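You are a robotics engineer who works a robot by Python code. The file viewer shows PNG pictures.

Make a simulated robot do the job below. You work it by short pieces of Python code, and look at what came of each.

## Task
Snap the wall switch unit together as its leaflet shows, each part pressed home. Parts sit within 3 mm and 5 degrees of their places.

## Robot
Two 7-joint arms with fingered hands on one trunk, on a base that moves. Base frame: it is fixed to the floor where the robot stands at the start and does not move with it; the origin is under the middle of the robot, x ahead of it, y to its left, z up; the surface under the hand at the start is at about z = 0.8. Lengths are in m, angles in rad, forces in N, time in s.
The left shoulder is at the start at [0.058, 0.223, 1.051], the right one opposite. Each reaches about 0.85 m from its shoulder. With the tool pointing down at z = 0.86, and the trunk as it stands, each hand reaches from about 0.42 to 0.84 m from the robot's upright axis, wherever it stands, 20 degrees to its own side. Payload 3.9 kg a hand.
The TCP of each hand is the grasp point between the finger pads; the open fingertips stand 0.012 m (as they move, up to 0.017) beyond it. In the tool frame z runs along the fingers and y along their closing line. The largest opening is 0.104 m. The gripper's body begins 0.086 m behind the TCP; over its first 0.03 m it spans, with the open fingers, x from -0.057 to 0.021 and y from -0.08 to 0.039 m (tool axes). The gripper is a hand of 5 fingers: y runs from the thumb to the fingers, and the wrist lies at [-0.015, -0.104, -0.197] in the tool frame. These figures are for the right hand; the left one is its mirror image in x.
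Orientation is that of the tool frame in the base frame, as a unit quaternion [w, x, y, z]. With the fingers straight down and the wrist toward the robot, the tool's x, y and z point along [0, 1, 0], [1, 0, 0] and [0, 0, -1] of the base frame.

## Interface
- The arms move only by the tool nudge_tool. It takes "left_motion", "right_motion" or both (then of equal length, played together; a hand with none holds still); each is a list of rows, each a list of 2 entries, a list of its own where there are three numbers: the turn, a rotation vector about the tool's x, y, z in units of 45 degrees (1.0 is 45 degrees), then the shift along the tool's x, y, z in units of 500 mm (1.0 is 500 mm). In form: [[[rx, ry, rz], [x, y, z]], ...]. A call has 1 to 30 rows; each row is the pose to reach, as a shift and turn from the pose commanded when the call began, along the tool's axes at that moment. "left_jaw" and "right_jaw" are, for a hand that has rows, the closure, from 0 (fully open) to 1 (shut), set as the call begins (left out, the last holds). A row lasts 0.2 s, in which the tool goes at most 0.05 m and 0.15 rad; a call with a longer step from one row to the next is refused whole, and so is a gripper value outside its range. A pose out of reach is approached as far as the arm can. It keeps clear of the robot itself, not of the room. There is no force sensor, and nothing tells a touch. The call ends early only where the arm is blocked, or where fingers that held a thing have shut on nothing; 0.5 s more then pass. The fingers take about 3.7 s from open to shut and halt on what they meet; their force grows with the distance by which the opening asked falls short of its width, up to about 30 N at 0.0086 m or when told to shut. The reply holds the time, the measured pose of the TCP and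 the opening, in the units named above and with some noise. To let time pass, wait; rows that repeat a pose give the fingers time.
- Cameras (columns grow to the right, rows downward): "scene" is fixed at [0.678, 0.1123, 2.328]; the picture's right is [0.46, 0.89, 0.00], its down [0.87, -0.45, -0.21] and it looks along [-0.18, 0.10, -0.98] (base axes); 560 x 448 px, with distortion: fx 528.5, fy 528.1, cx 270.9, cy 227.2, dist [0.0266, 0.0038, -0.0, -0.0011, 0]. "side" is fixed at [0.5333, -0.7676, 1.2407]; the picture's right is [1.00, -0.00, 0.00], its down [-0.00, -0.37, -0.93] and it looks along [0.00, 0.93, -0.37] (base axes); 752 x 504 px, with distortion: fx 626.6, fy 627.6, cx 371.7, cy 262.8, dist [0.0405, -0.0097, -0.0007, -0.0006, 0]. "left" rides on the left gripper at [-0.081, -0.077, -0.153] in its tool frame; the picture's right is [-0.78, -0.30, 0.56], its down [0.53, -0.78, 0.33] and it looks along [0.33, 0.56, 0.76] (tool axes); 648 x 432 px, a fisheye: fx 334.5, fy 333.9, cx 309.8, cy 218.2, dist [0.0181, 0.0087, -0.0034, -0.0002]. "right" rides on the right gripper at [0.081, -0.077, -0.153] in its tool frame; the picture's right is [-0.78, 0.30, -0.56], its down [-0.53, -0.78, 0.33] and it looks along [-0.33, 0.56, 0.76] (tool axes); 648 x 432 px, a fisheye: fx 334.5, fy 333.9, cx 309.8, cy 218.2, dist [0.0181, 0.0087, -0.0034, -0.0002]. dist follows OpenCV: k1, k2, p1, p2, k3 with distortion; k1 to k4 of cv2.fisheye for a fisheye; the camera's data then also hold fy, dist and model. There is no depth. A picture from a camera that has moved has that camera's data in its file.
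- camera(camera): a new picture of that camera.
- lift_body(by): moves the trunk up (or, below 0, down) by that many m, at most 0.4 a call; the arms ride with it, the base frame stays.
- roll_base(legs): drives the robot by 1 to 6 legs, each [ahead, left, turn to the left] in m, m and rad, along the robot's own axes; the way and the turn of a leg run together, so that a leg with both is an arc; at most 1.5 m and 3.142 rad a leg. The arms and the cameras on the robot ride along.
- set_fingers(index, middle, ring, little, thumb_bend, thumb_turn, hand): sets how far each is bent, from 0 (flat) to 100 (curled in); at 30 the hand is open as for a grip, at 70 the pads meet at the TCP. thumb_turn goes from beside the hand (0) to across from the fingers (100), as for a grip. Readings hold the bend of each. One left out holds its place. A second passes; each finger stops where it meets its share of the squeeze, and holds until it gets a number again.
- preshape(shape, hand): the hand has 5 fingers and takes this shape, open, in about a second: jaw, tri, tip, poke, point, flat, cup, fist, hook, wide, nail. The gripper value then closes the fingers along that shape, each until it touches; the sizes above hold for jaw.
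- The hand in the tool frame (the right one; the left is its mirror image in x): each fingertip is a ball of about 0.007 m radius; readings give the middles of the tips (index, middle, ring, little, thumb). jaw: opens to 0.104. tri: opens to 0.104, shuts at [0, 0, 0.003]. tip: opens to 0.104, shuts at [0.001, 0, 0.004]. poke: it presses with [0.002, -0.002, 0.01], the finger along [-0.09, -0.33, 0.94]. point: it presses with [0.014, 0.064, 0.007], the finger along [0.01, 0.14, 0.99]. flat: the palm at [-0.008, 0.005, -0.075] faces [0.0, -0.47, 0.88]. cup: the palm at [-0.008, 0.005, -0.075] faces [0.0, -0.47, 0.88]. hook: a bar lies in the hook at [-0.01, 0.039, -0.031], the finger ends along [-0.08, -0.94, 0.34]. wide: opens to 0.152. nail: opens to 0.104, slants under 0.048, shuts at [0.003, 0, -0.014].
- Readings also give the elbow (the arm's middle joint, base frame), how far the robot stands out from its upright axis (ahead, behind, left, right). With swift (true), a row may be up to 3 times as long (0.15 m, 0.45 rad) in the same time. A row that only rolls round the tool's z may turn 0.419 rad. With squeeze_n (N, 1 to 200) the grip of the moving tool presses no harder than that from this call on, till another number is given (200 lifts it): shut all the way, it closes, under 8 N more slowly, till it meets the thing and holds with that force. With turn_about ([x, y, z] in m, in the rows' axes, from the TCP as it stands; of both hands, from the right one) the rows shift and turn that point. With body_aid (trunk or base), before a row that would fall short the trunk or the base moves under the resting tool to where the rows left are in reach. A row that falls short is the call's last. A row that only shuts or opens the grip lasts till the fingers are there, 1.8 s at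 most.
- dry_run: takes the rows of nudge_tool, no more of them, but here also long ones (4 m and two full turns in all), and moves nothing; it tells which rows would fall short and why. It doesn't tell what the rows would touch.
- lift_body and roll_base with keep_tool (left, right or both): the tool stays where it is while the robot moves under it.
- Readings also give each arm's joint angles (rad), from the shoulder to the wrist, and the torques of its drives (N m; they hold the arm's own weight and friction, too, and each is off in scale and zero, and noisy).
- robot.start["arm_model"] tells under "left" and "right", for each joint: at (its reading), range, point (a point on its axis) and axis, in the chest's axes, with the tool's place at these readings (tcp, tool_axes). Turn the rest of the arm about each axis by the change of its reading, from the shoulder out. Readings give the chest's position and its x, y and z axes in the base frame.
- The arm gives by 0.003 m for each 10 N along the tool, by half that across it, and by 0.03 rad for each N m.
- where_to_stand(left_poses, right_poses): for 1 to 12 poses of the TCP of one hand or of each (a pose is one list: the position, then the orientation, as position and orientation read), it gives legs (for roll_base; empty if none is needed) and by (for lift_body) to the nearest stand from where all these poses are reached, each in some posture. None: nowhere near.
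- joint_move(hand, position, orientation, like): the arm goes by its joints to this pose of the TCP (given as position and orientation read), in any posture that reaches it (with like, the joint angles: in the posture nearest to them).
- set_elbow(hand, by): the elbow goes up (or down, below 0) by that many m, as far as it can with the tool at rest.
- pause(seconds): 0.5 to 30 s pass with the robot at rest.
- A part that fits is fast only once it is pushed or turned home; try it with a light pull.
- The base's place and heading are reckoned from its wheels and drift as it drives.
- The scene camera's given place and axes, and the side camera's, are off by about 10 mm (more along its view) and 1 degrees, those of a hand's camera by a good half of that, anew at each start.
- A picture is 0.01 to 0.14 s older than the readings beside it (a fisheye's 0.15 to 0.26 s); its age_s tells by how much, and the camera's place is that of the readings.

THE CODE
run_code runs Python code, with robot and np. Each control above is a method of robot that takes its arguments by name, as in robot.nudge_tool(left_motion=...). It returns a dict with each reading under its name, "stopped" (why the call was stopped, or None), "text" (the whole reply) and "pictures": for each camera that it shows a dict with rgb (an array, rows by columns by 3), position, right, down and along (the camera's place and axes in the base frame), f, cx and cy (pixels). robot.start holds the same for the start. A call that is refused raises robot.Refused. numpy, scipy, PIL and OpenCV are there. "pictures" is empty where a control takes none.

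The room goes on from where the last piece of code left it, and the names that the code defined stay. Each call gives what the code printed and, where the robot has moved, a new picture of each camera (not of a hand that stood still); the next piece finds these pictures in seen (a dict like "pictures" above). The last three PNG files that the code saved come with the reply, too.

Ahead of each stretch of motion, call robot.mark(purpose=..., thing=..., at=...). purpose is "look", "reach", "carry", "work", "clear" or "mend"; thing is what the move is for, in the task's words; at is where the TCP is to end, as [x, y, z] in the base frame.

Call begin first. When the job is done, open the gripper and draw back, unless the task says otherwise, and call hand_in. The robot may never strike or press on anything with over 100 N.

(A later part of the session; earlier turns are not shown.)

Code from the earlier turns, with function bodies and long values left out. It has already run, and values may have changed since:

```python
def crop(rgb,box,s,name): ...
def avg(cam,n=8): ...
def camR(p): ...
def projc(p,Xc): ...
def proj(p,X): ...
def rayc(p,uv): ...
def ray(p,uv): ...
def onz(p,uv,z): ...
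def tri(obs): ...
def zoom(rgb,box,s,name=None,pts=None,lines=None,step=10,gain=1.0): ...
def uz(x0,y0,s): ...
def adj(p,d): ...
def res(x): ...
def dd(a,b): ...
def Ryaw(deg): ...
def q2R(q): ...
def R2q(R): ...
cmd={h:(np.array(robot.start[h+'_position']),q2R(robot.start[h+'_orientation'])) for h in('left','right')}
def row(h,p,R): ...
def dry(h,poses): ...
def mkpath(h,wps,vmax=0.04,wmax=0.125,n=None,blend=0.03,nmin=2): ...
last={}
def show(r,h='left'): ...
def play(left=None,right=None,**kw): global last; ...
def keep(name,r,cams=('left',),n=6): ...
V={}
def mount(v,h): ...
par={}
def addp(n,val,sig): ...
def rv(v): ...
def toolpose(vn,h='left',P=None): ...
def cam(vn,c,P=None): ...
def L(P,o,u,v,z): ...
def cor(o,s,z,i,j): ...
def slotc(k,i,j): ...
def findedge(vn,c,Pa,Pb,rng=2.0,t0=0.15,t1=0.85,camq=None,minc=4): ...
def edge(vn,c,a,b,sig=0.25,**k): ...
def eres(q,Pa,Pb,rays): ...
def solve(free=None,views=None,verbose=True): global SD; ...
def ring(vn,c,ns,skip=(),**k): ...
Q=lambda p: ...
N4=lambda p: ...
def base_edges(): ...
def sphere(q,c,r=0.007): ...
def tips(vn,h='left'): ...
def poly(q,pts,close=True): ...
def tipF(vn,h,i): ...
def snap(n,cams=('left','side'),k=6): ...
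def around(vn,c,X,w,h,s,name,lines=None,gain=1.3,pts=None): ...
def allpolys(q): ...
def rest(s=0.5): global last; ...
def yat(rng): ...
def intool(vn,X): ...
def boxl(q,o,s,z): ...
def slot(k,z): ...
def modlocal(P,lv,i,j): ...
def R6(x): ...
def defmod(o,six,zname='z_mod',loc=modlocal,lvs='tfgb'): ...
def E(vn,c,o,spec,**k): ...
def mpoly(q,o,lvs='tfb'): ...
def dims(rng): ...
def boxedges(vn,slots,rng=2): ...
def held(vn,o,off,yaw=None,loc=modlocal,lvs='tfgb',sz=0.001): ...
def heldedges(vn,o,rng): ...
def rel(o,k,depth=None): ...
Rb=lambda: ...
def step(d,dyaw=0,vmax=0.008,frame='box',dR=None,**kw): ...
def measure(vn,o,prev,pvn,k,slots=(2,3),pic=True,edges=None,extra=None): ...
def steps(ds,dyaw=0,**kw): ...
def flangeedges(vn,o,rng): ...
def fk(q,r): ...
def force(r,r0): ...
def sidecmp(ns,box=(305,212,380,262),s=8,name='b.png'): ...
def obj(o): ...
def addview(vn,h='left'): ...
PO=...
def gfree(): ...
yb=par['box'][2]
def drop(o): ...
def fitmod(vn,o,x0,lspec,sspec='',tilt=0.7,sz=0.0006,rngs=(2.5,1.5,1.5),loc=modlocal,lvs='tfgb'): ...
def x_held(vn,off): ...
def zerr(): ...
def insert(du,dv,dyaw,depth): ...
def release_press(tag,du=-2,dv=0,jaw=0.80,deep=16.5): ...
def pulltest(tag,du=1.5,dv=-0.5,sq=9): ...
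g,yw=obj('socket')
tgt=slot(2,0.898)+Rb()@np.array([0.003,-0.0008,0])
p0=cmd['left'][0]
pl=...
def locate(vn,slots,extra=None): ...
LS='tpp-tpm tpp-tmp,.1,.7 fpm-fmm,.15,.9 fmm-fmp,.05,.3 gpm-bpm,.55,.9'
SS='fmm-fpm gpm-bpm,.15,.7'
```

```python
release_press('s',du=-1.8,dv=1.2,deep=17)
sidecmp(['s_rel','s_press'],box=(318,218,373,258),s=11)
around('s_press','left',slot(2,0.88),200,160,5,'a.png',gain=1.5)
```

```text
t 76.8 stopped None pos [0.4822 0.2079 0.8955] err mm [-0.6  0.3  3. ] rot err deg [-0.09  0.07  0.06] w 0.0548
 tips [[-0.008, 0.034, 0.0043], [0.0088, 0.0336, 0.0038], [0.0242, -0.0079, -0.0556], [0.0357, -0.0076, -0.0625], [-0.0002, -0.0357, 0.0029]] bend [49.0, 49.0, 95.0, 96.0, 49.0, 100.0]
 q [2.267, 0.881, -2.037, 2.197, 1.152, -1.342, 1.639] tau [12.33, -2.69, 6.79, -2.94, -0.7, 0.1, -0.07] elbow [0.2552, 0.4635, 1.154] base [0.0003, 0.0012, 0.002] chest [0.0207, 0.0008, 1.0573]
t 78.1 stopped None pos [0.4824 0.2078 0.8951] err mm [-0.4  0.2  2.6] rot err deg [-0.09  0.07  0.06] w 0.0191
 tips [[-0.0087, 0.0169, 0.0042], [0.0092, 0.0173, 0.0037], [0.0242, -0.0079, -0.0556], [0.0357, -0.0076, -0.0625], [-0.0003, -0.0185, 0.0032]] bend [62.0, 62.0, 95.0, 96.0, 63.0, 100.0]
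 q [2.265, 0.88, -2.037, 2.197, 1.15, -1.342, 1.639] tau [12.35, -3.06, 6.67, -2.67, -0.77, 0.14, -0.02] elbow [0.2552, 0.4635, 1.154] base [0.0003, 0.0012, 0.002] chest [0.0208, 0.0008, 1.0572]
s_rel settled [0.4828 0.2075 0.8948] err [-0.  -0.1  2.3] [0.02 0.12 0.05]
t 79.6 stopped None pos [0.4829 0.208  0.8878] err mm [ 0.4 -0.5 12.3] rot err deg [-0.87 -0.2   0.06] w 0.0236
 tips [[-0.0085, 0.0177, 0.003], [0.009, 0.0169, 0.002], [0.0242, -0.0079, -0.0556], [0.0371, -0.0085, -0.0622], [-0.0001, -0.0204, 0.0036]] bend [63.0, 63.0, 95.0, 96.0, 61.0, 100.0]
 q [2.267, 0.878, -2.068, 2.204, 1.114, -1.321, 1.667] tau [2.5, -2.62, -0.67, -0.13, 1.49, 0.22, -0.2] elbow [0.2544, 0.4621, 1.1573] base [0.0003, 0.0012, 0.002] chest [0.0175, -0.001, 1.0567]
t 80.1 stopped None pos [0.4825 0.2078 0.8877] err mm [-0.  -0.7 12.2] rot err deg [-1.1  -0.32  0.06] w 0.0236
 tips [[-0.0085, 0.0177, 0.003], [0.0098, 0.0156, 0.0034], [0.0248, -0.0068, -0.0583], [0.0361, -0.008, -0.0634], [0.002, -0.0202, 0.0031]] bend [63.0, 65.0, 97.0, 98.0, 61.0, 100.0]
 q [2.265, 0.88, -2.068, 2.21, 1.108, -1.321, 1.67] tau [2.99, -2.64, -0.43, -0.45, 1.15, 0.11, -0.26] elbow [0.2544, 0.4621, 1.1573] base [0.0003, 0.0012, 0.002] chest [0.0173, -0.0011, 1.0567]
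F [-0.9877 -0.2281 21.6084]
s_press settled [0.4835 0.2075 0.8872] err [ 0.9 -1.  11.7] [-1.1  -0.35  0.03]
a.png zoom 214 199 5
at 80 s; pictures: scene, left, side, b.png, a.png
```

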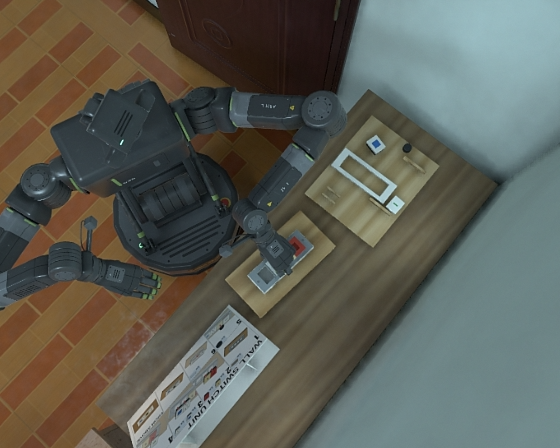

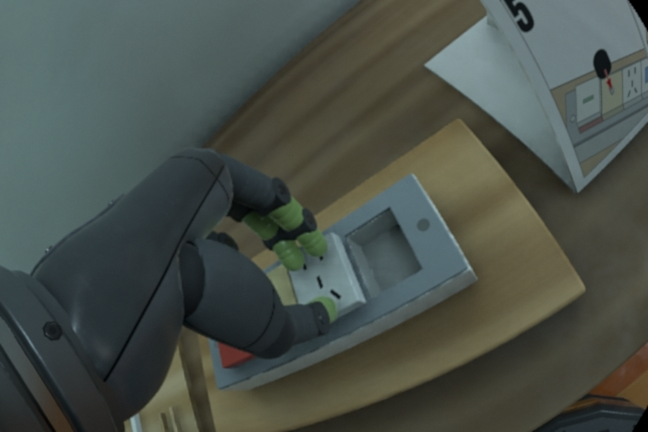

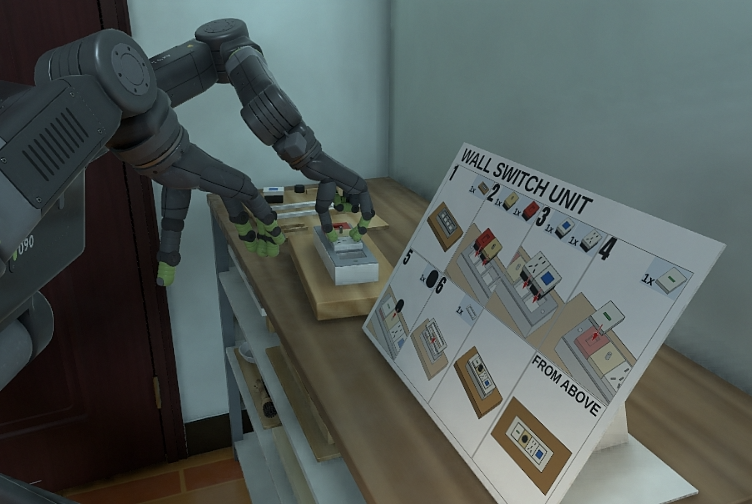

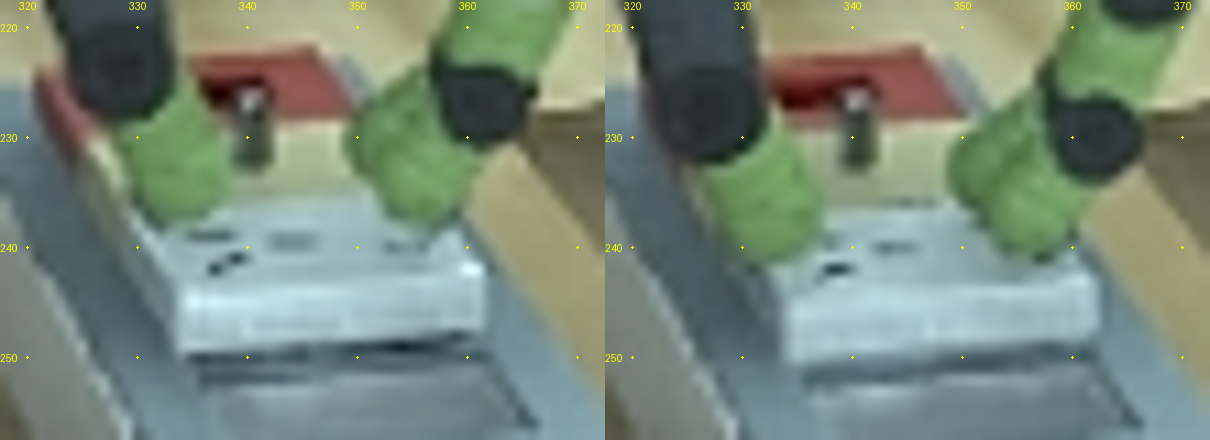

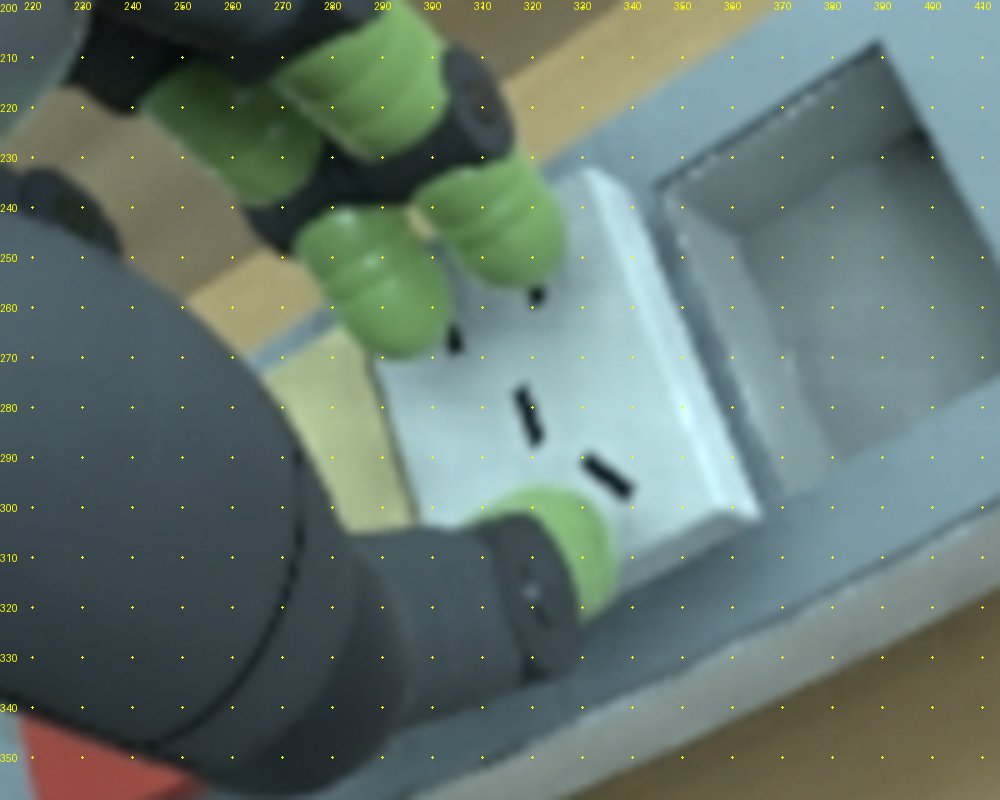

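```python
pulltest('s',du=0.7,dv=-0.5)
sidecmp(['s_rel','s_press','s_regrip','s_pull'],box=(318,218,373,258),s=10)
g,yw=obj('blue')
p0,R0=cmd['left']
pl=[(p0-[0,0,0.0015],R0),(p0-[0,0,0.001],R0)]+mkpath('left',[(p0+[0,0,0.045],R0),(g+[0.012,-0.03,0.062],yw),(g+[0.002,-0.001,0.035],yw)],vmax=0.038,blend=0.018)
print(len(pl)); print(np.array([p for p,R in pl])[:6]); print(dry('left',pl))
```

```text
t 82.1 stopped None pos [0.4828 0.2097 0.8784] err mm [-0.5  1.5  2.4] rot err deg [-0.25  0.05  0.06] w 0.0566
 tips [[-0.009, 0.0355, 0.0051], [0.0089, 0.0347, 0.0046], [0.0252, -0.0067, -0.0554], [0.0368, -0.008, -0.0614], [0.0001, -0.0363, 0.003]] bend [48.0, 48.0, 95.0, 96.0, 48.0, 100.0]
 q [2.243, 0.878, -2.065, 2.204, 1.103, -1.323, 1.669] tau [10.67, -2.32, 5.44, -1.88, -0.42, 0.25, 0.03] elbow [0.2576, 0.4645, 1.1503] base [0.0003, 0.0012, 0.002] chest [0.0197, -0.0001, 1.0562]
t 83.5 stopped None pos [0.4828 0.2097 0.8786] err mm [-0.5  1.5  2.6] rot err deg [-0.16 -0.02  0.06] w 0.0446
 tips [[-0.0091, 0.0313, 0.004], [0.0095, 0.0299, 0.0038], [0.0258, -0.0066, -0.0604], [0.0365, -0.009, -0.0646], [-0.0002, -0.0286, 0.0031]] bend [52.0, 52.0, 98.0, 99.0, 54.0, 100.0]
 q [2.243, 0.878, -2.065, 2.204, 1.103, -1.321, 1.669] tau [10.69, -2.74, 5.33, -1.83, -0.2, 0.19, -0.09] elbow [0.2568, 0.4628, 1.1486] base [0.0003, 0.0012, 0.002] chest [0.0196, -0.0002, 1.0562]
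s_regrip settled [0.4826 0.2095 0.8786] err [-0.8  1.2  2.6] [-0.16  0.01  0.04]
t 84.4 stopped None pos [0.4821 0.2087 0.8794] err mm [-1.2  0.5 -0.6] rot err deg [0.14 0.18 0.06] w 0.0423
 tips [[-0.0087, 0.0295, 0.0035], [0.008, 0.029, 0.004], [0.0249, -0.0051, -0.0647], [0.037, -0.0059, -0.0702], [-0.0001, -0.0277, 0.0029]] bend [53.0, 53.0, 100.0, 100.0, 55.0, 100.0]
 q [2.246, 0.881, -2.061, 2.204, 1.114, -1.325, 1.66] tau [13.87, -2.23, 7.95, -2.41, -1.17, 0.01, 0.04] elbow [0.2576, 0.4665, 1.1493] base [0.0003, 0.0012, 0.002] chest [0.021, 0.0005, 1.0562]
F [-0.1374 -0.7174 -8.1587]
s_pull settled [0.4828 0.2085 0.8787] err [-0.6  0.2 -1.3] [0.15 0.14 0.11]
19
[[0.4833 0.2082 0.8785]
 [0.4833 0.2082 0.879 ]
 [0.4833 0.2082 0.8919]
 [0.4829 0.2092 0.9145]
 [0.473  0.2323 0.9235]
 [0.459  0.265  0.9215]]
every row is in reach
left fingertips at the last pose, as now bent (base frame): [[0.327, 0.645, 0.87], [0.324, 0.662, 0.871], [0.287, 0.674, 0.939], [0.284, 0.685, 0.944], [0.268, 0.646, 0.871]]
at 84 s; pictures: scene, left, side, b.png
```

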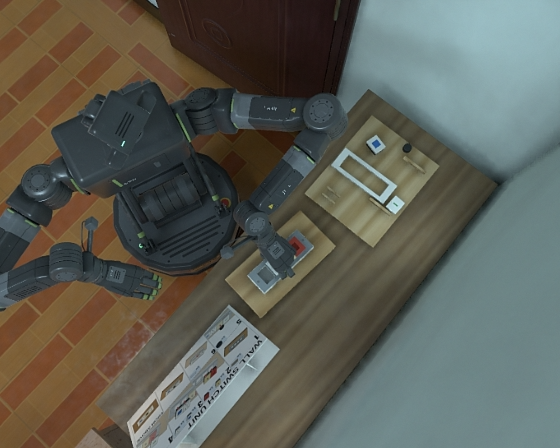

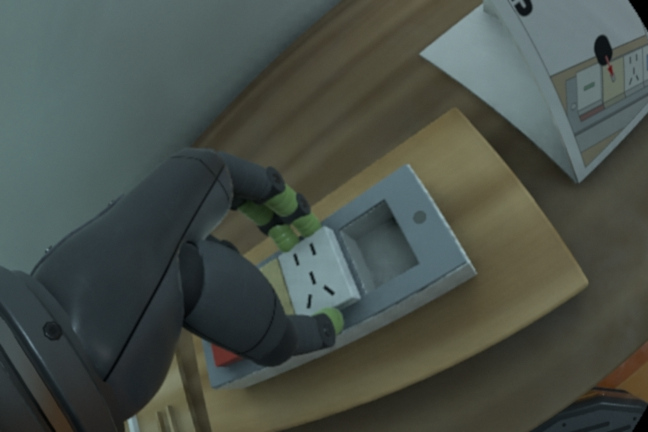

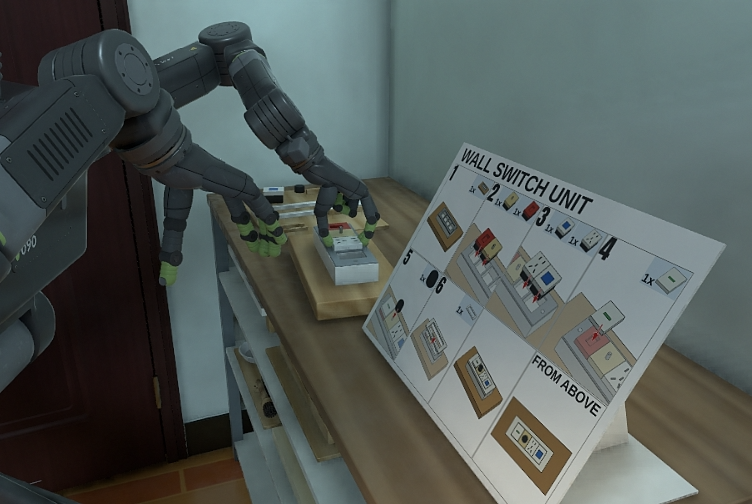

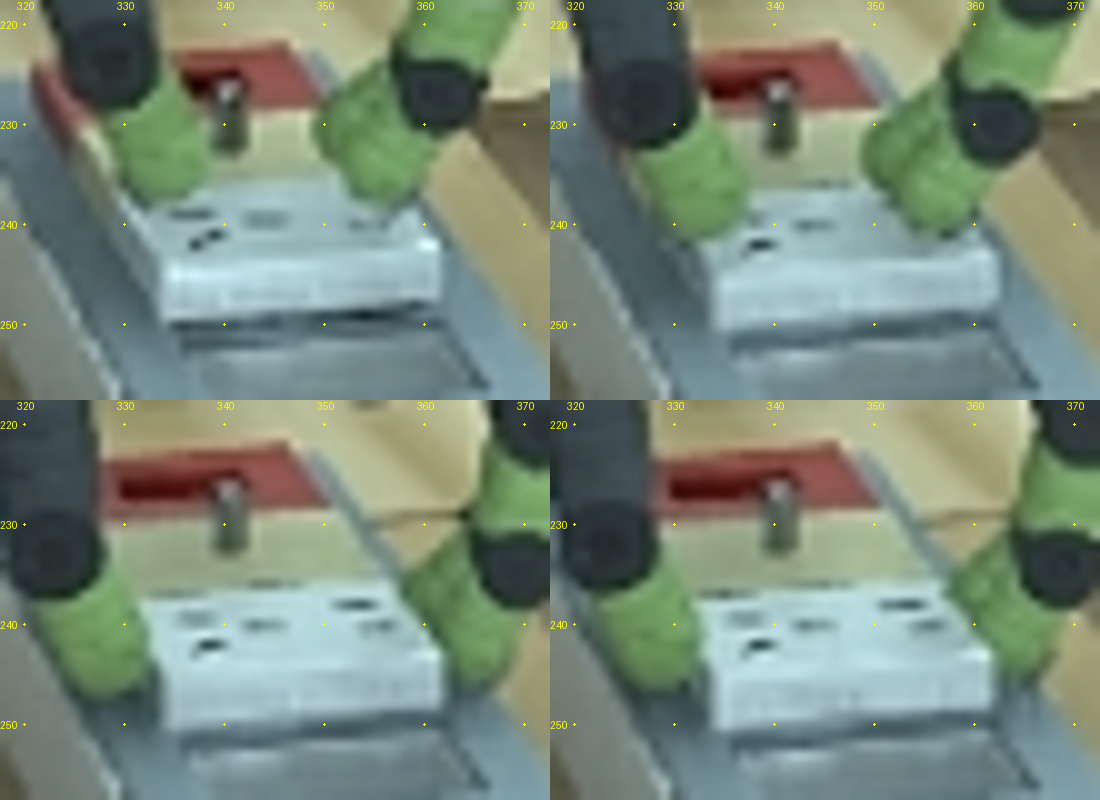

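```python
q=cam('start','scene')
print(onz(q,[(172,47),(296,139),(320,143),(326,138)],0.0))
print(onz(q,[(369,90),(499,182)],0.805))
print(tri([(q,(316,123)),(cam('start','side'),(157,392))]))
print(tri([(q,(499,182)),(cam('r_hover','left'),(324,56))]))
zoom(V['s_hover']['scene']['rgb'],(150,0,400,180),5,'a.png',gain=2)
for vn in('r_hover','s_hover'):
    r=V[vn]['read']; print(np.array(fk(r['left_joint angles'],r)[2]))
```

```text
[[-0.8172  0.329   0.    ]
 [-0.1127  0.6361  0.    ]
 [-0.0422  0.7259  0.    ]
 [-0.0508  0.7629  0.    ]]
[[0.1227 0.7334 0.805 ]
 [0.5674 0.9253 0.805 ]]
(array([-0.0528,  0.6863,  0.2554]), [array([-0.4, -0.5]), array([1. , 0.1])])
(array([0.5692, 0.9274, 0.7974]), [array([-0.1,  0.9]), array([-2.2,  0.6])])
[[0.0568 0.1534 1.0507]
 [0.0568 0.2229 1.0508]
 [0.0488 0.3208 1.0454]
 [0.05   0.5507 1.0353]
 [0.1441 0.5789 1.0469]
 [0.3472 0.5963 1.0739]
 [0.3593 0.6275 1.0303]]
[[0.0577 0.1531 1.0499]
 [0.0577 0.2226 1.0501]
 [0.0765 0.3188 1.0584]
 [0.1401 0.5392 1.0769]
 [0.2341 0.5694 1.077 ]
 [0.4385 0.5916 1.0732]
 [0.464  0.5703 1.0294]]
at 84 s; pictures: a.png
```

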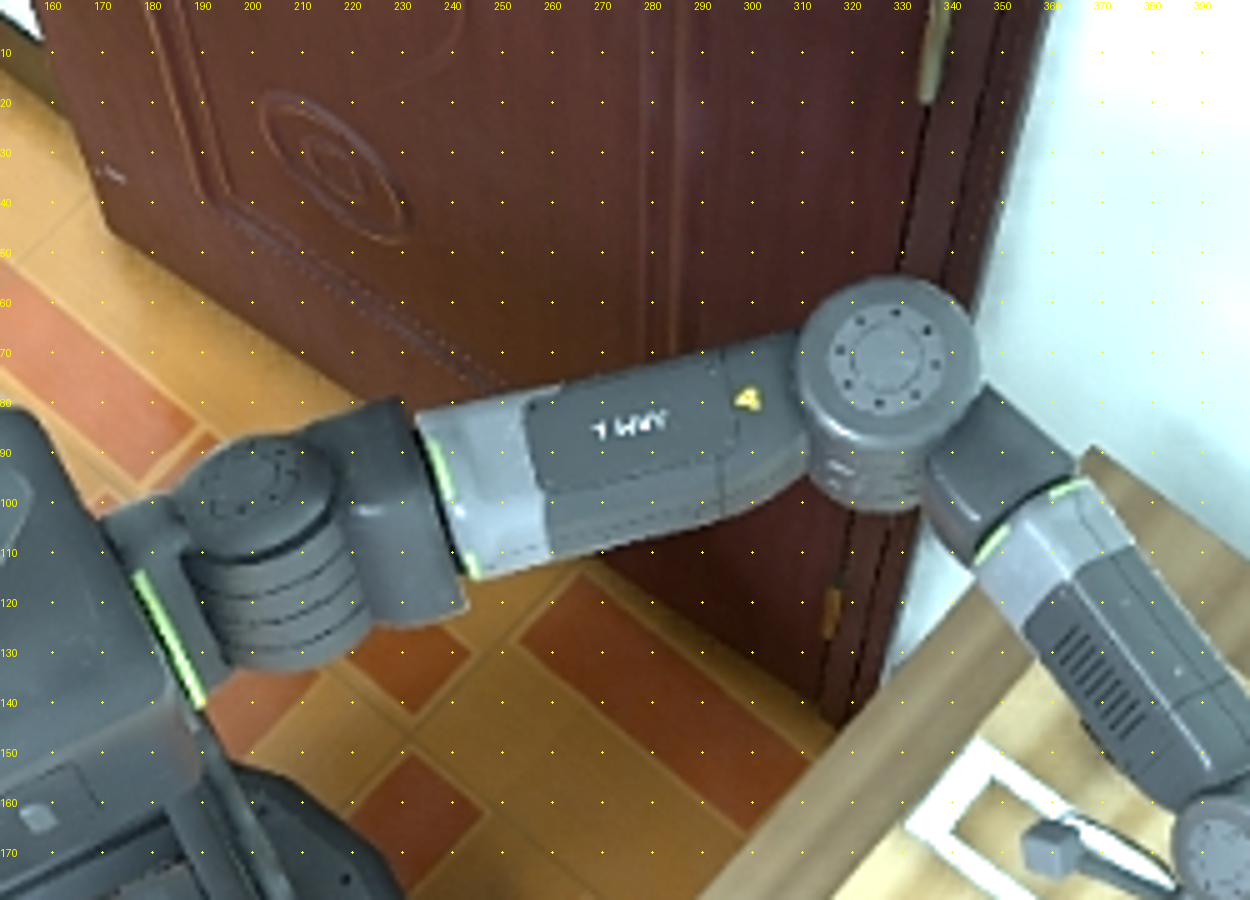

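```python
robot.mark(purpose='reach',thing='blue module',at=g.round(4).tolist())
play(pl,left_jaw=0.37,squeeze_n=200); rest(); snap('b_hover',('left','side','scene'))
q=cam('b_hover','left')
zoom(V['b_hover']['left']['rgb'],(200,60,640,400),3,'a.png',lines=[allpolys(q)[i] for i in(2,4,5,6,7)],step=0)
```

```text
t 89.3 stopped None pos [0.296  0.6497 0.8738] err mm [-1.2  0.7  1.4] rot err deg [-0.41  0.05 -0.15] w 0.0662
 tips [[-0.0099, 0.0393, 0.0045], [0.0075, 0.0402, 0.0048], [0.0252, -0.0069, -0.0557], [0.0359, -0.0076, -0.0625], [0.0, -0.0417, 0.0028]] bend [45.0, 44.0, 95.0, 96.0, 45.0, 99.0]
 q [2.532, 2.119, -1.819, 1.707, 1.389, -1.426, -0.265] tau [-0.12, -11.87, 6.81, 1.37, 0.13, 0.99, 0.04] elbow [-0.0453, 0.5126, 0.9347] base [0.0003, 0.0012, 0.002] chest [0.0193, 0.0014, 1.0567]
t 89.8 stopped None pos [0.2961 0.6496 0.8739] err mm [-1.1  0.6  1.5] rot err deg [-0.41  0.05 -0.15] w 0.0662
 tips [[-0.0099, 0.0393, 0.0045], [0.0075, 0.0402, 0.0048], [0.0252, -0.0069, -0.0557], [0.0359, -0.0076, -0.0625], [0.0, -0.0417, 0.0028]] bend [45.0, 44.0, 95.0, 96.0, 45.0, 99.0]
 q [2.532, 2.119, -1.82, 1.707, 1.389, -1.426, -0.265] tau [0.28, -11.79, 7.06, 1.26, 0.17, 0.92, -0.02] elbow [-0.0453, 0.5126, 0.9347] base [0.0003, 0.0012, 0.002] chest [0.0193, 0.0014, 1.0567]
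b_hover settled [0.2964 0.6496 0.8735] err [-0.7  0.6  1.1] [-0.34  0.02 -0.13]
at 90 s; pictures: scene, left, side, a.png
```

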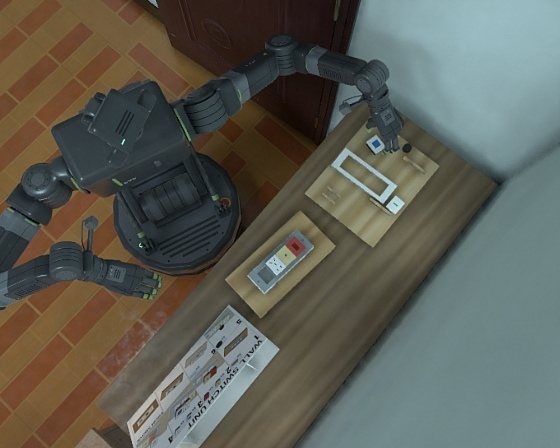

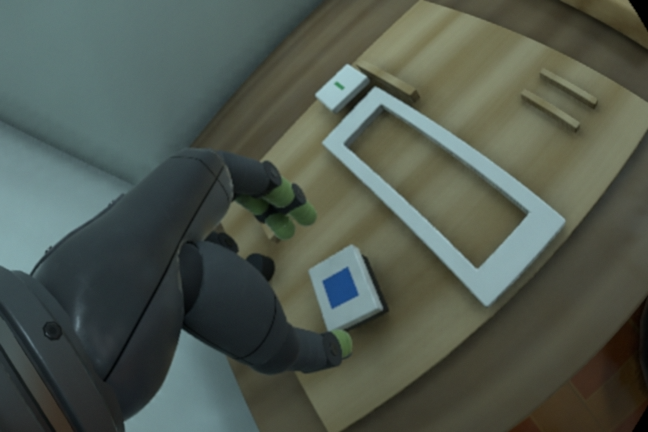

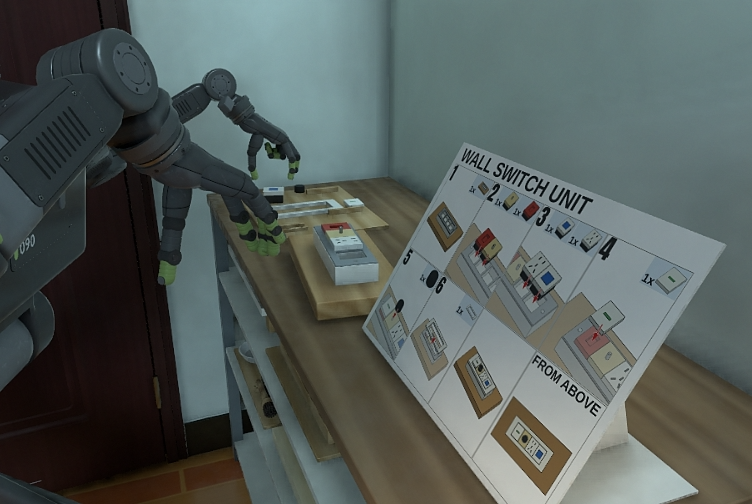

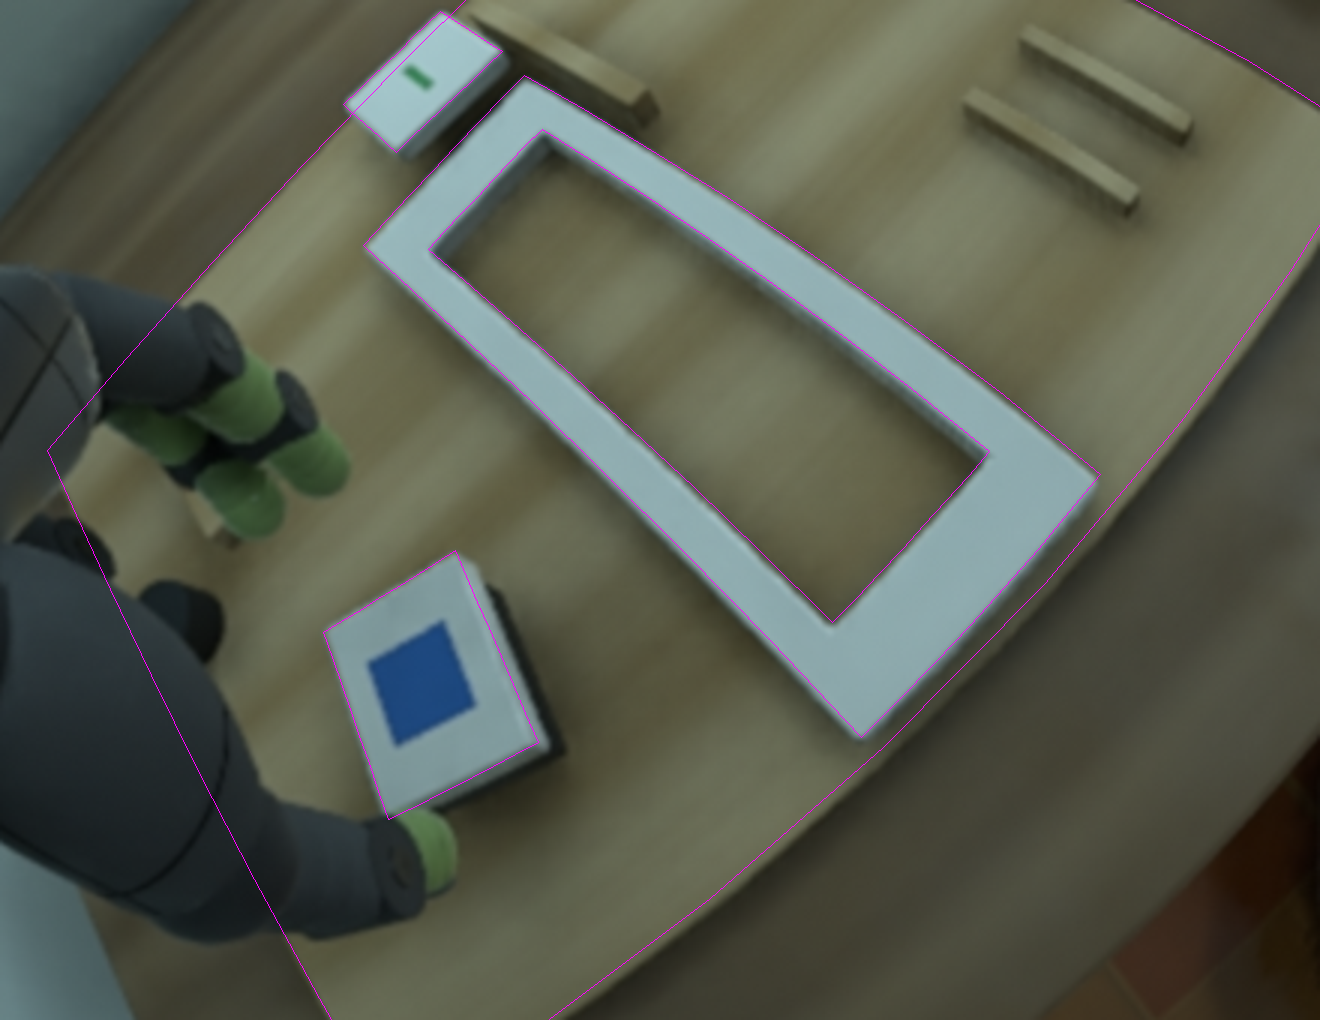

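```python
z=uz(200,60,3)
hc=onz(cam('b_hover','left'),[z(367,663),z(443,620),z(477,706),z(396,747)],par['z_mod'][0])
hc=((hc-obj('blue')[0])@rv([0,0,np.radians(par['blue'][2])])*1000).round(1); print('patch',hc); assert np.abs(hc.mean(0)).max()<1.5
play(mkpath('left',[((0.298,0.6498,0.8357),yw)],vmax=0.015))
play([cmd['left']],left_jaw=1.0,squeeze_n=15)
snap('b_grip')
around('b_grip','left',obj('blue')[0],170,150,5,'c.png',lambda q:mpoly(q,'blue')[:1],gain=1.3)
assert 0.037<last['left_width']<0.047
fitmod('b_grip','bg',x_held('b_grip',[0.0005,-0.002,0]),LS+' bmm-bmp,.05,.4 bpm-bmm',rngs=(4,2.5,1.5)); off=intool('b_grip',par['bg'][:3])
tgt=slot(3,0.898)+Rb()@np.array([0.0022,-0.0005-np.clip(off[0],-.003,.003),0])
robot.mark(purpose='carry',thing='blue module',at=[float(tgt[0]),float(tgt[1]),0.879])
p0=cmd['left'][0]
pl=mkpath('left',[(p0+[0,0,0.05],yw),(tgt+[-0.07,0.19,0.04],yb-3),(tgt+[0,0,0.038],yb-0.2),(tgt,yb-0.2)],vmax=0.035,blend=0.018)
print(len(pl)); print(np.array([p for p,R in pl])[-8:])
play(pl); rest(); snap('b_rim')
around('b_rim','left',slot(3,0.88),400,300,3,'a.png',lambda q:[poly(q,Q('box')),poly(q,Q('s3')),poly(q,Q('bd'))],gain=1.5)
around('b_rim','side',slot(3,0.88),80,60,10,'b.png')
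```

```text
patch [[ 11.2  10.8   0. ]
 [ 10.8  -9.8   0. ]
 [-10.3  -9.5   0. ]
 [ -9.7  11.2   0. ]]
t 91.2 stopped None pos [0.2979 0.65   0.8366] err mm [-0.1  0.2  0.9] rot err deg [-0.41  0.05 -0.15] w 0.0662
 tips [[-0.0099, 0.0393, 0.0045], [0.0075, 0.0402, 0.0048], [0.0252, -0.0069, -0.0557], [0.0359, -0.0076, -0.0625], [0.0, -0.0417, 0.0028]] bend [45.0, 44.0, 95.0, 96.0, 45.0, 99.0]
 q [2.541, 2.162, -1.904, 1.702, 1.368, -1.344, -0.293] tau [0.06, -10.92, 7.03, 1.67, 0.11, 1.01, -0.01] elbow [-0.0514, 0.5098, 0.9272] base [0.0003, 0.0012, 0.002] chest [0.0195, 0.0014, 1.0564]
t 93.2 stopped None pos [0.2979 0.6499 0.8368] err mm [-0.1  0.1  1.1] rot err deg [-0.41  0.05 -0.15] w 0.0397
 tips [[-0.0096, 0.0263, 0.0034], [0.0091, 0.026, 0.0042], [0.0252, -0.0069, -0.0607], [0.0351, -0.0069, -0.0668], [-0.0001, -0.0309, 0.0024]] bend [56.0, 56.0, 99.0, 100.0, 55.0, 100.0]
 q [2.539, 2.162, -1.904, 1.703, 1.368, -1.344, -0.293] tau [0.1, -11.36, 7.03, 1.39, 0.18, 0.89, -0.01] elbow [-0.0514, 0.5098, 0.9272] base [0.0003, 0.0012, 0.002] chest [0.0194, 0.0014, 1.0565]
b_grip settled [0.2974 0.6499 0.8371] err [-0.6  0.1  1.4] [-0.38  0.03 -0.24]
c.png zoom 224 203 5
cost 82.3
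cost 26.5
cost 28.2
bg in tool [ 0.3 -2.8 -0.4]
20
[[0.4378 0.3269 0.9376]
 [0.4495 0.2951 0.9373]
 [0.4612 0.2634 0.937 ]
 [0.4729 0.2316 0.9366]
 [0.4846 0.1998 0.9363]
 [0.4939 0.1744 0.9293]
 [0.4948 0.172  0.9093]
 [0.4948 0.172  0.898 ]]
t 98.2 stopped None pos [0.4941 0.1726 0.8979] err mm [-0.7  0.6 -0.1] rot err deg [-0.04  0.32  0.03] w 0.0397
 tips [[-0.0096, 0.0263, 0.0034], [0.0091, 0.026, 0.0042], [0.0247, -0.0053, -0.0656], [0.037, -0.0066, -0.0715], [-0.0001, -0.0309, 0.0024]] bend [56.0, 56.0, 100.0, 100.0, 55.0, 100.0]
 q [2.264, 0.747, -2.03, 2.136, 1.183, -1.337, 1.696] tau [13.48, -1.61, 6.59, -2.69, -0.86, 0.14, -0.02] elbow [0.2811, 0.4335, 1.1693] base [0.0003, 0.0012, 0.002] chest [0.0196, 0.0003, 1.0587]
t 98.7 stopped None pos [0.4941 0.1726 0.8979] err mm [-0.7  0.6 -0.1] rot err deg [-0.04  0.32  0.03] w 0.0397
 tips [[-0.0096, 0.0263, 0.0034], [0.0091, 0.026, 0.0042], [0.0247, -0.0053, -0.0656], [0.037, -0.0066, -0.0715], [-0.0001, -0.0309, 0.0024]] bend [56.0, 56.0, 100.0, 100.0, 55.0, 100.0]
 q [2.264, 0.747, -2.032, 2.136, 1.183, -1.337, 1.696] tau [13.45, -2.66, 6.78, -2.94, -0.78, 0.07, -0.02] elbow [0.2811, 0.4335, 1.1693] base [0.0003, 0.0012, 0.002] chest [0.0196, 0.0003, 1.0587]
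b_rim settled [0.4941 0.1721 0.8976] err [-0.8  0.2 -0.4] [-0.06  0.3  -0.01]
a.png zoom 126 132 3
b.png zoom 310 216 10
at 99 s; pictures: scene, left, side, c.png, a.png, b.png
```

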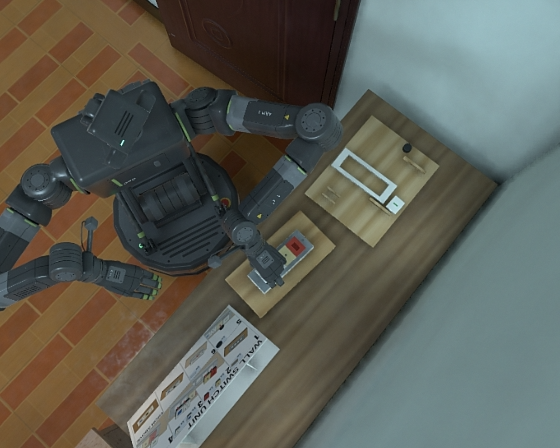

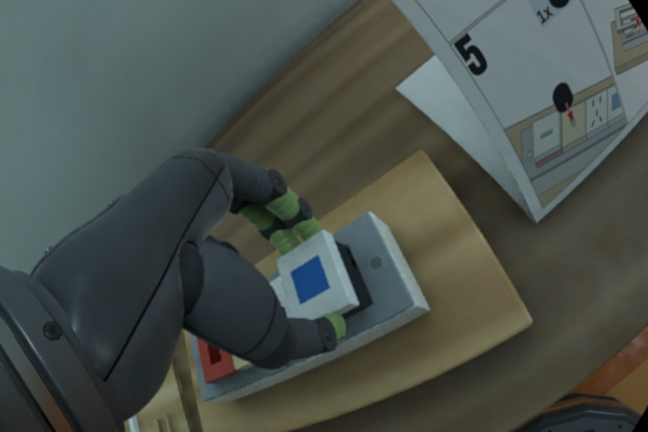

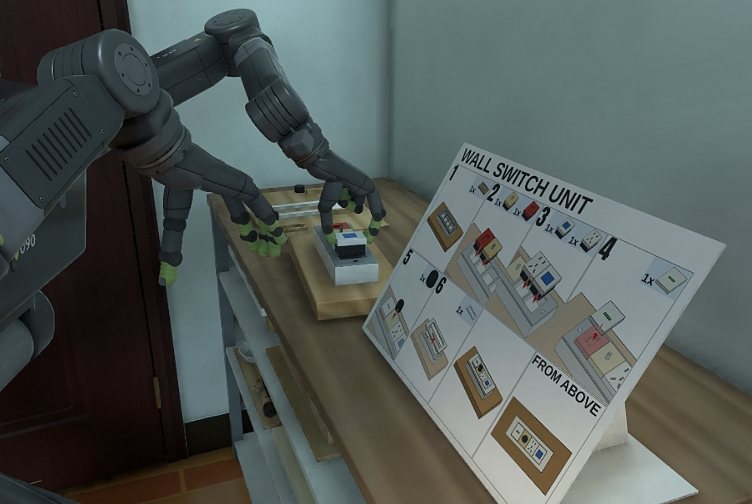

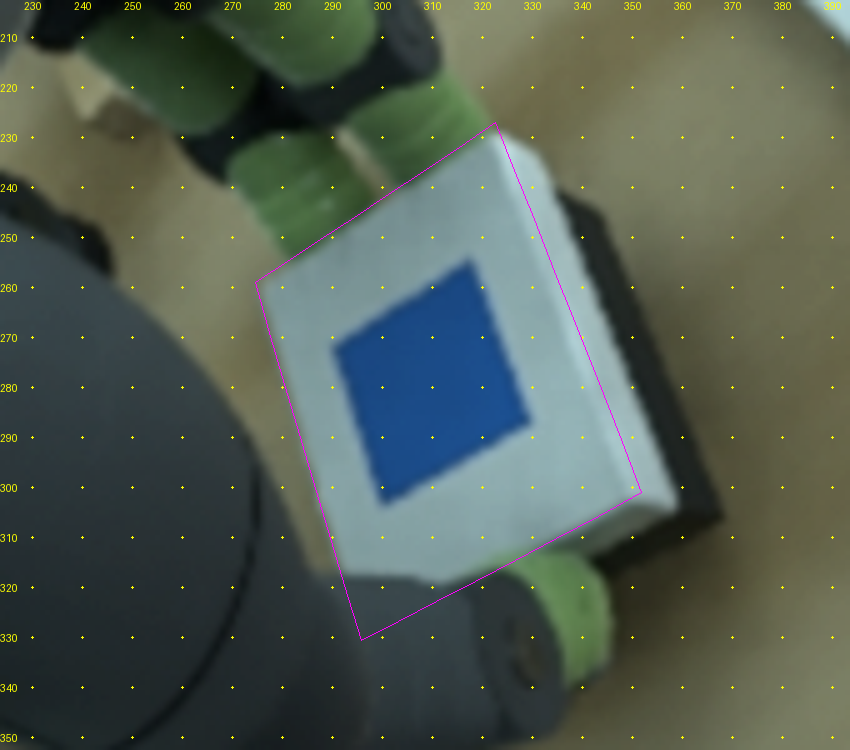

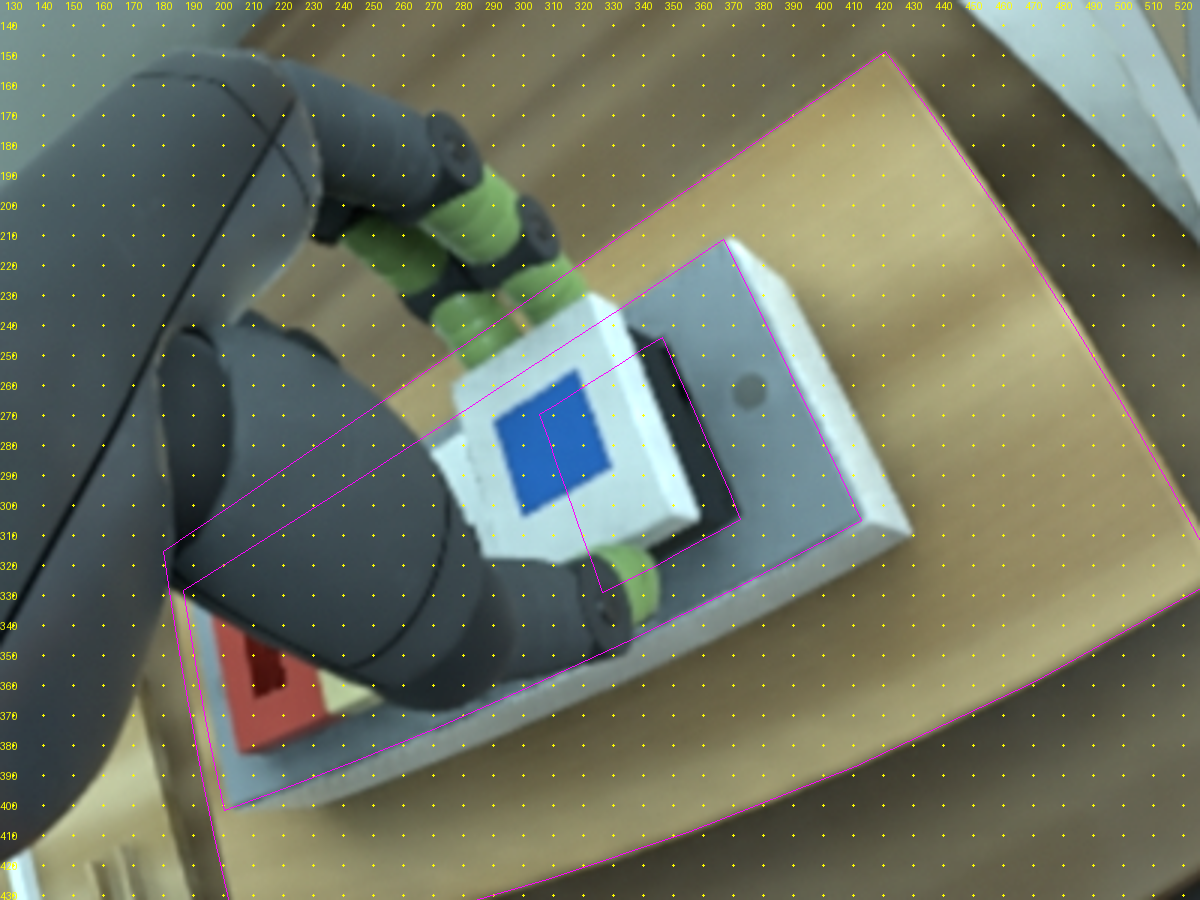

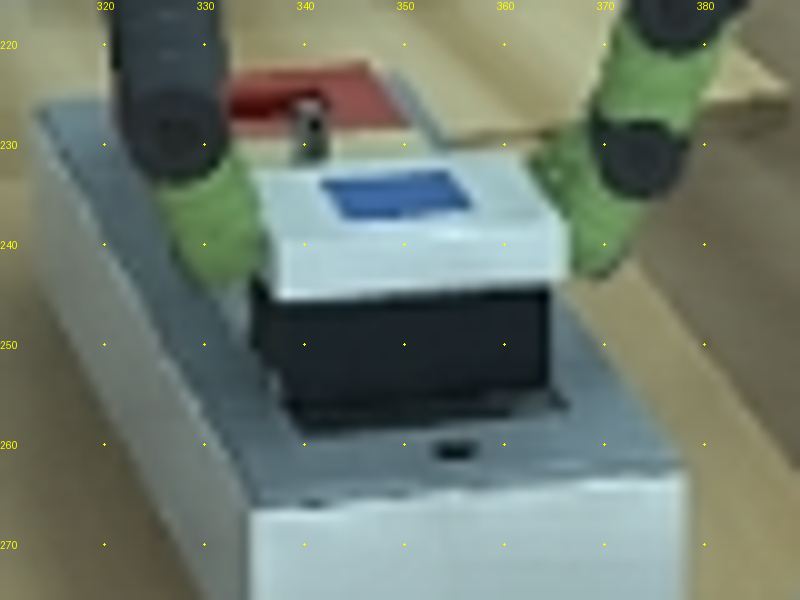

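```python
vn='b_rim'; z=uz(126,132,3)
PO.append((vn,'left','scR',z(750,391),0.4))
for rng in(2.5,1.5):
    edge(vn,'left','boxFR','boxFL',t0=.02,t1=.13,rng=rng); edge(vn,'left','bdFR','bdNR',rng=rng); edge(vn,'left','bdFR','bdFL',t0=.03,t1=.27,rng=rng); edge(vn,'left','s3FR','s3NR',rng=rng)
    solve(free=['v_'+vn+'left'],views=[vn],verbose=False)
print(toolpose(vn)[0])
fitmod(vn,'bh',x_held(vn,off),'tpp-tpm tpp-tmp,.03,.2 fpm-fmm,.15,.9 fmm-fmp,.05,.3 gpm-bpm,.55,.9',SS,rngs=(2,1.5)); rel('bh',3)
print(par['bg'][3]-x_held('b_grip',off)[3],par['bh'][3]-x_held(vn,off)[3])
around(vn,'left',slot(3,0.89),140,130,7,'a.png',lambda q:mpoly(q,'bh')+[poly(q,Q('s3'))],gain=1.5)
```

```text
cost 16.0
cost 16.1
[0.4937 0.1729 0.8972]
cost 33.7
cost 35.7
bh in tool [ 0.1 -3.3 -1.2]
top rel [-1.9  0.5 31.2] bottom rel [-2.1 -0.4  4.1] yaw -1.05 tilt [-1.9   0.47]
-1.0159811145887536 -0.8404234949476272
a.png zoom 247 213 7
at 99 s; pictures: a.png
```

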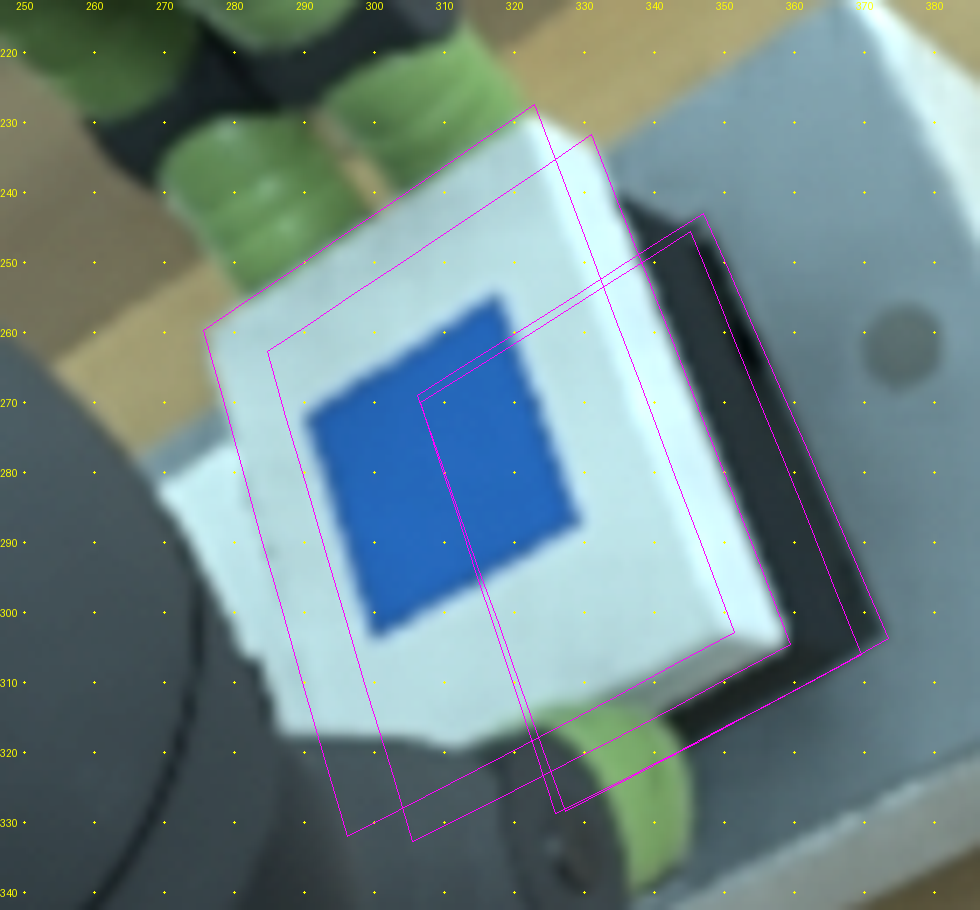

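```python
robot.mark(purpose='work',thing='blue module',at=[0.496,0.173,0.879])
def insert(du,dv,dyaw,depth):
    r0=last; e0=zerr()
    steps([[du,dv,-0.8],[du,dv,-2.5],[du,dv,-5.5],[du,dv,-9],[du,dv,-11]],dyaw); f=force(last,r0); print('F',f)
    if f[2]>5 or zerr()-e0>3.5: return False
    d=depth-11
    steps([[0,0,-d*0.4],[0,0,-d*0.8],[0,0,-d]]); print('F',force(last,r0)); return True
ok=insert(2.0,-0.3,0.9,19); snap('b_in')
sidecmp(['b_rim','b_in'],box=(310,220,385,270)); around('b_in','left',slot(3,0.88),200,160,5,'a.png',gain=1.5)
```

```text
t 99.9 stopped None pos [0.4971 0.1726 0.8881] err mm [0.2 0.4 1.1] rot err deg [-0.07  0.48 -0.06] w 0.0397
 tips [[-0.0096, 0.0263, 0.0034], [0.0091, 0.026, 0.0042], [0.0247, -0.0053, -0.0656], [0.037, -0.0066, -0.0715], [-0.0001, -0.0309, 0.0024]] bend [56.0, 56.0, 100.0, 100.0, 55.0, 100.0]
 q [2.239, 0.74, -2.039, 2.129, 1.159, -1.337, 1.721] tau [13.25, -1.7, 6.55, -2.78, -0.87, 0.13, 0.03] elbow [0.2839, 0.4331, 1.166] base [0.0003, 0.0012, 0.002] chest [0.0196, 0.0003, 1.0587]
F [-0.5825 -0.0713  0.6816]
t 101.0 stopped None pos [0.4958 0.1746 0.8795] err mm [-1.1  2.4  0.5] rot err deg [-0.07  0.48 -0.06] w 0.0397
 tips [[-0.0096, 0.0263, 0.0034], [0.0091, 0.026, 0.0042], [0.0248, -0.0049, -0.0666], [0.037, -0.0066, -0.0715], [-0.0001, -0.0309, 0.0024]] bend [56.0, 56.0, 100.0, 100.0, 55.0, 100.0]
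 q [2.22, 0.738, -2.046, 2.133, 1.136, -1.333, 1.737] tau [13.36, -2.06, 6.65, -2.9, -0.76, 0.04, -0.06] elbow [0.2876, 0.4305, 1.1615] base [0.0003, 0.0012, 0.002] chest [0.0196, 0.0002, 1.0587]
F [ 0.1214 -0.3618  0.1186]
b_in settled [0.4959 0.1735 0.8797] err [-1.   1.3  0.7] [-0.07  0.41 -0.09]
a.png zoom 211 199 5
at 101 s; pictures: scene, left, side, b.png, a.png
```

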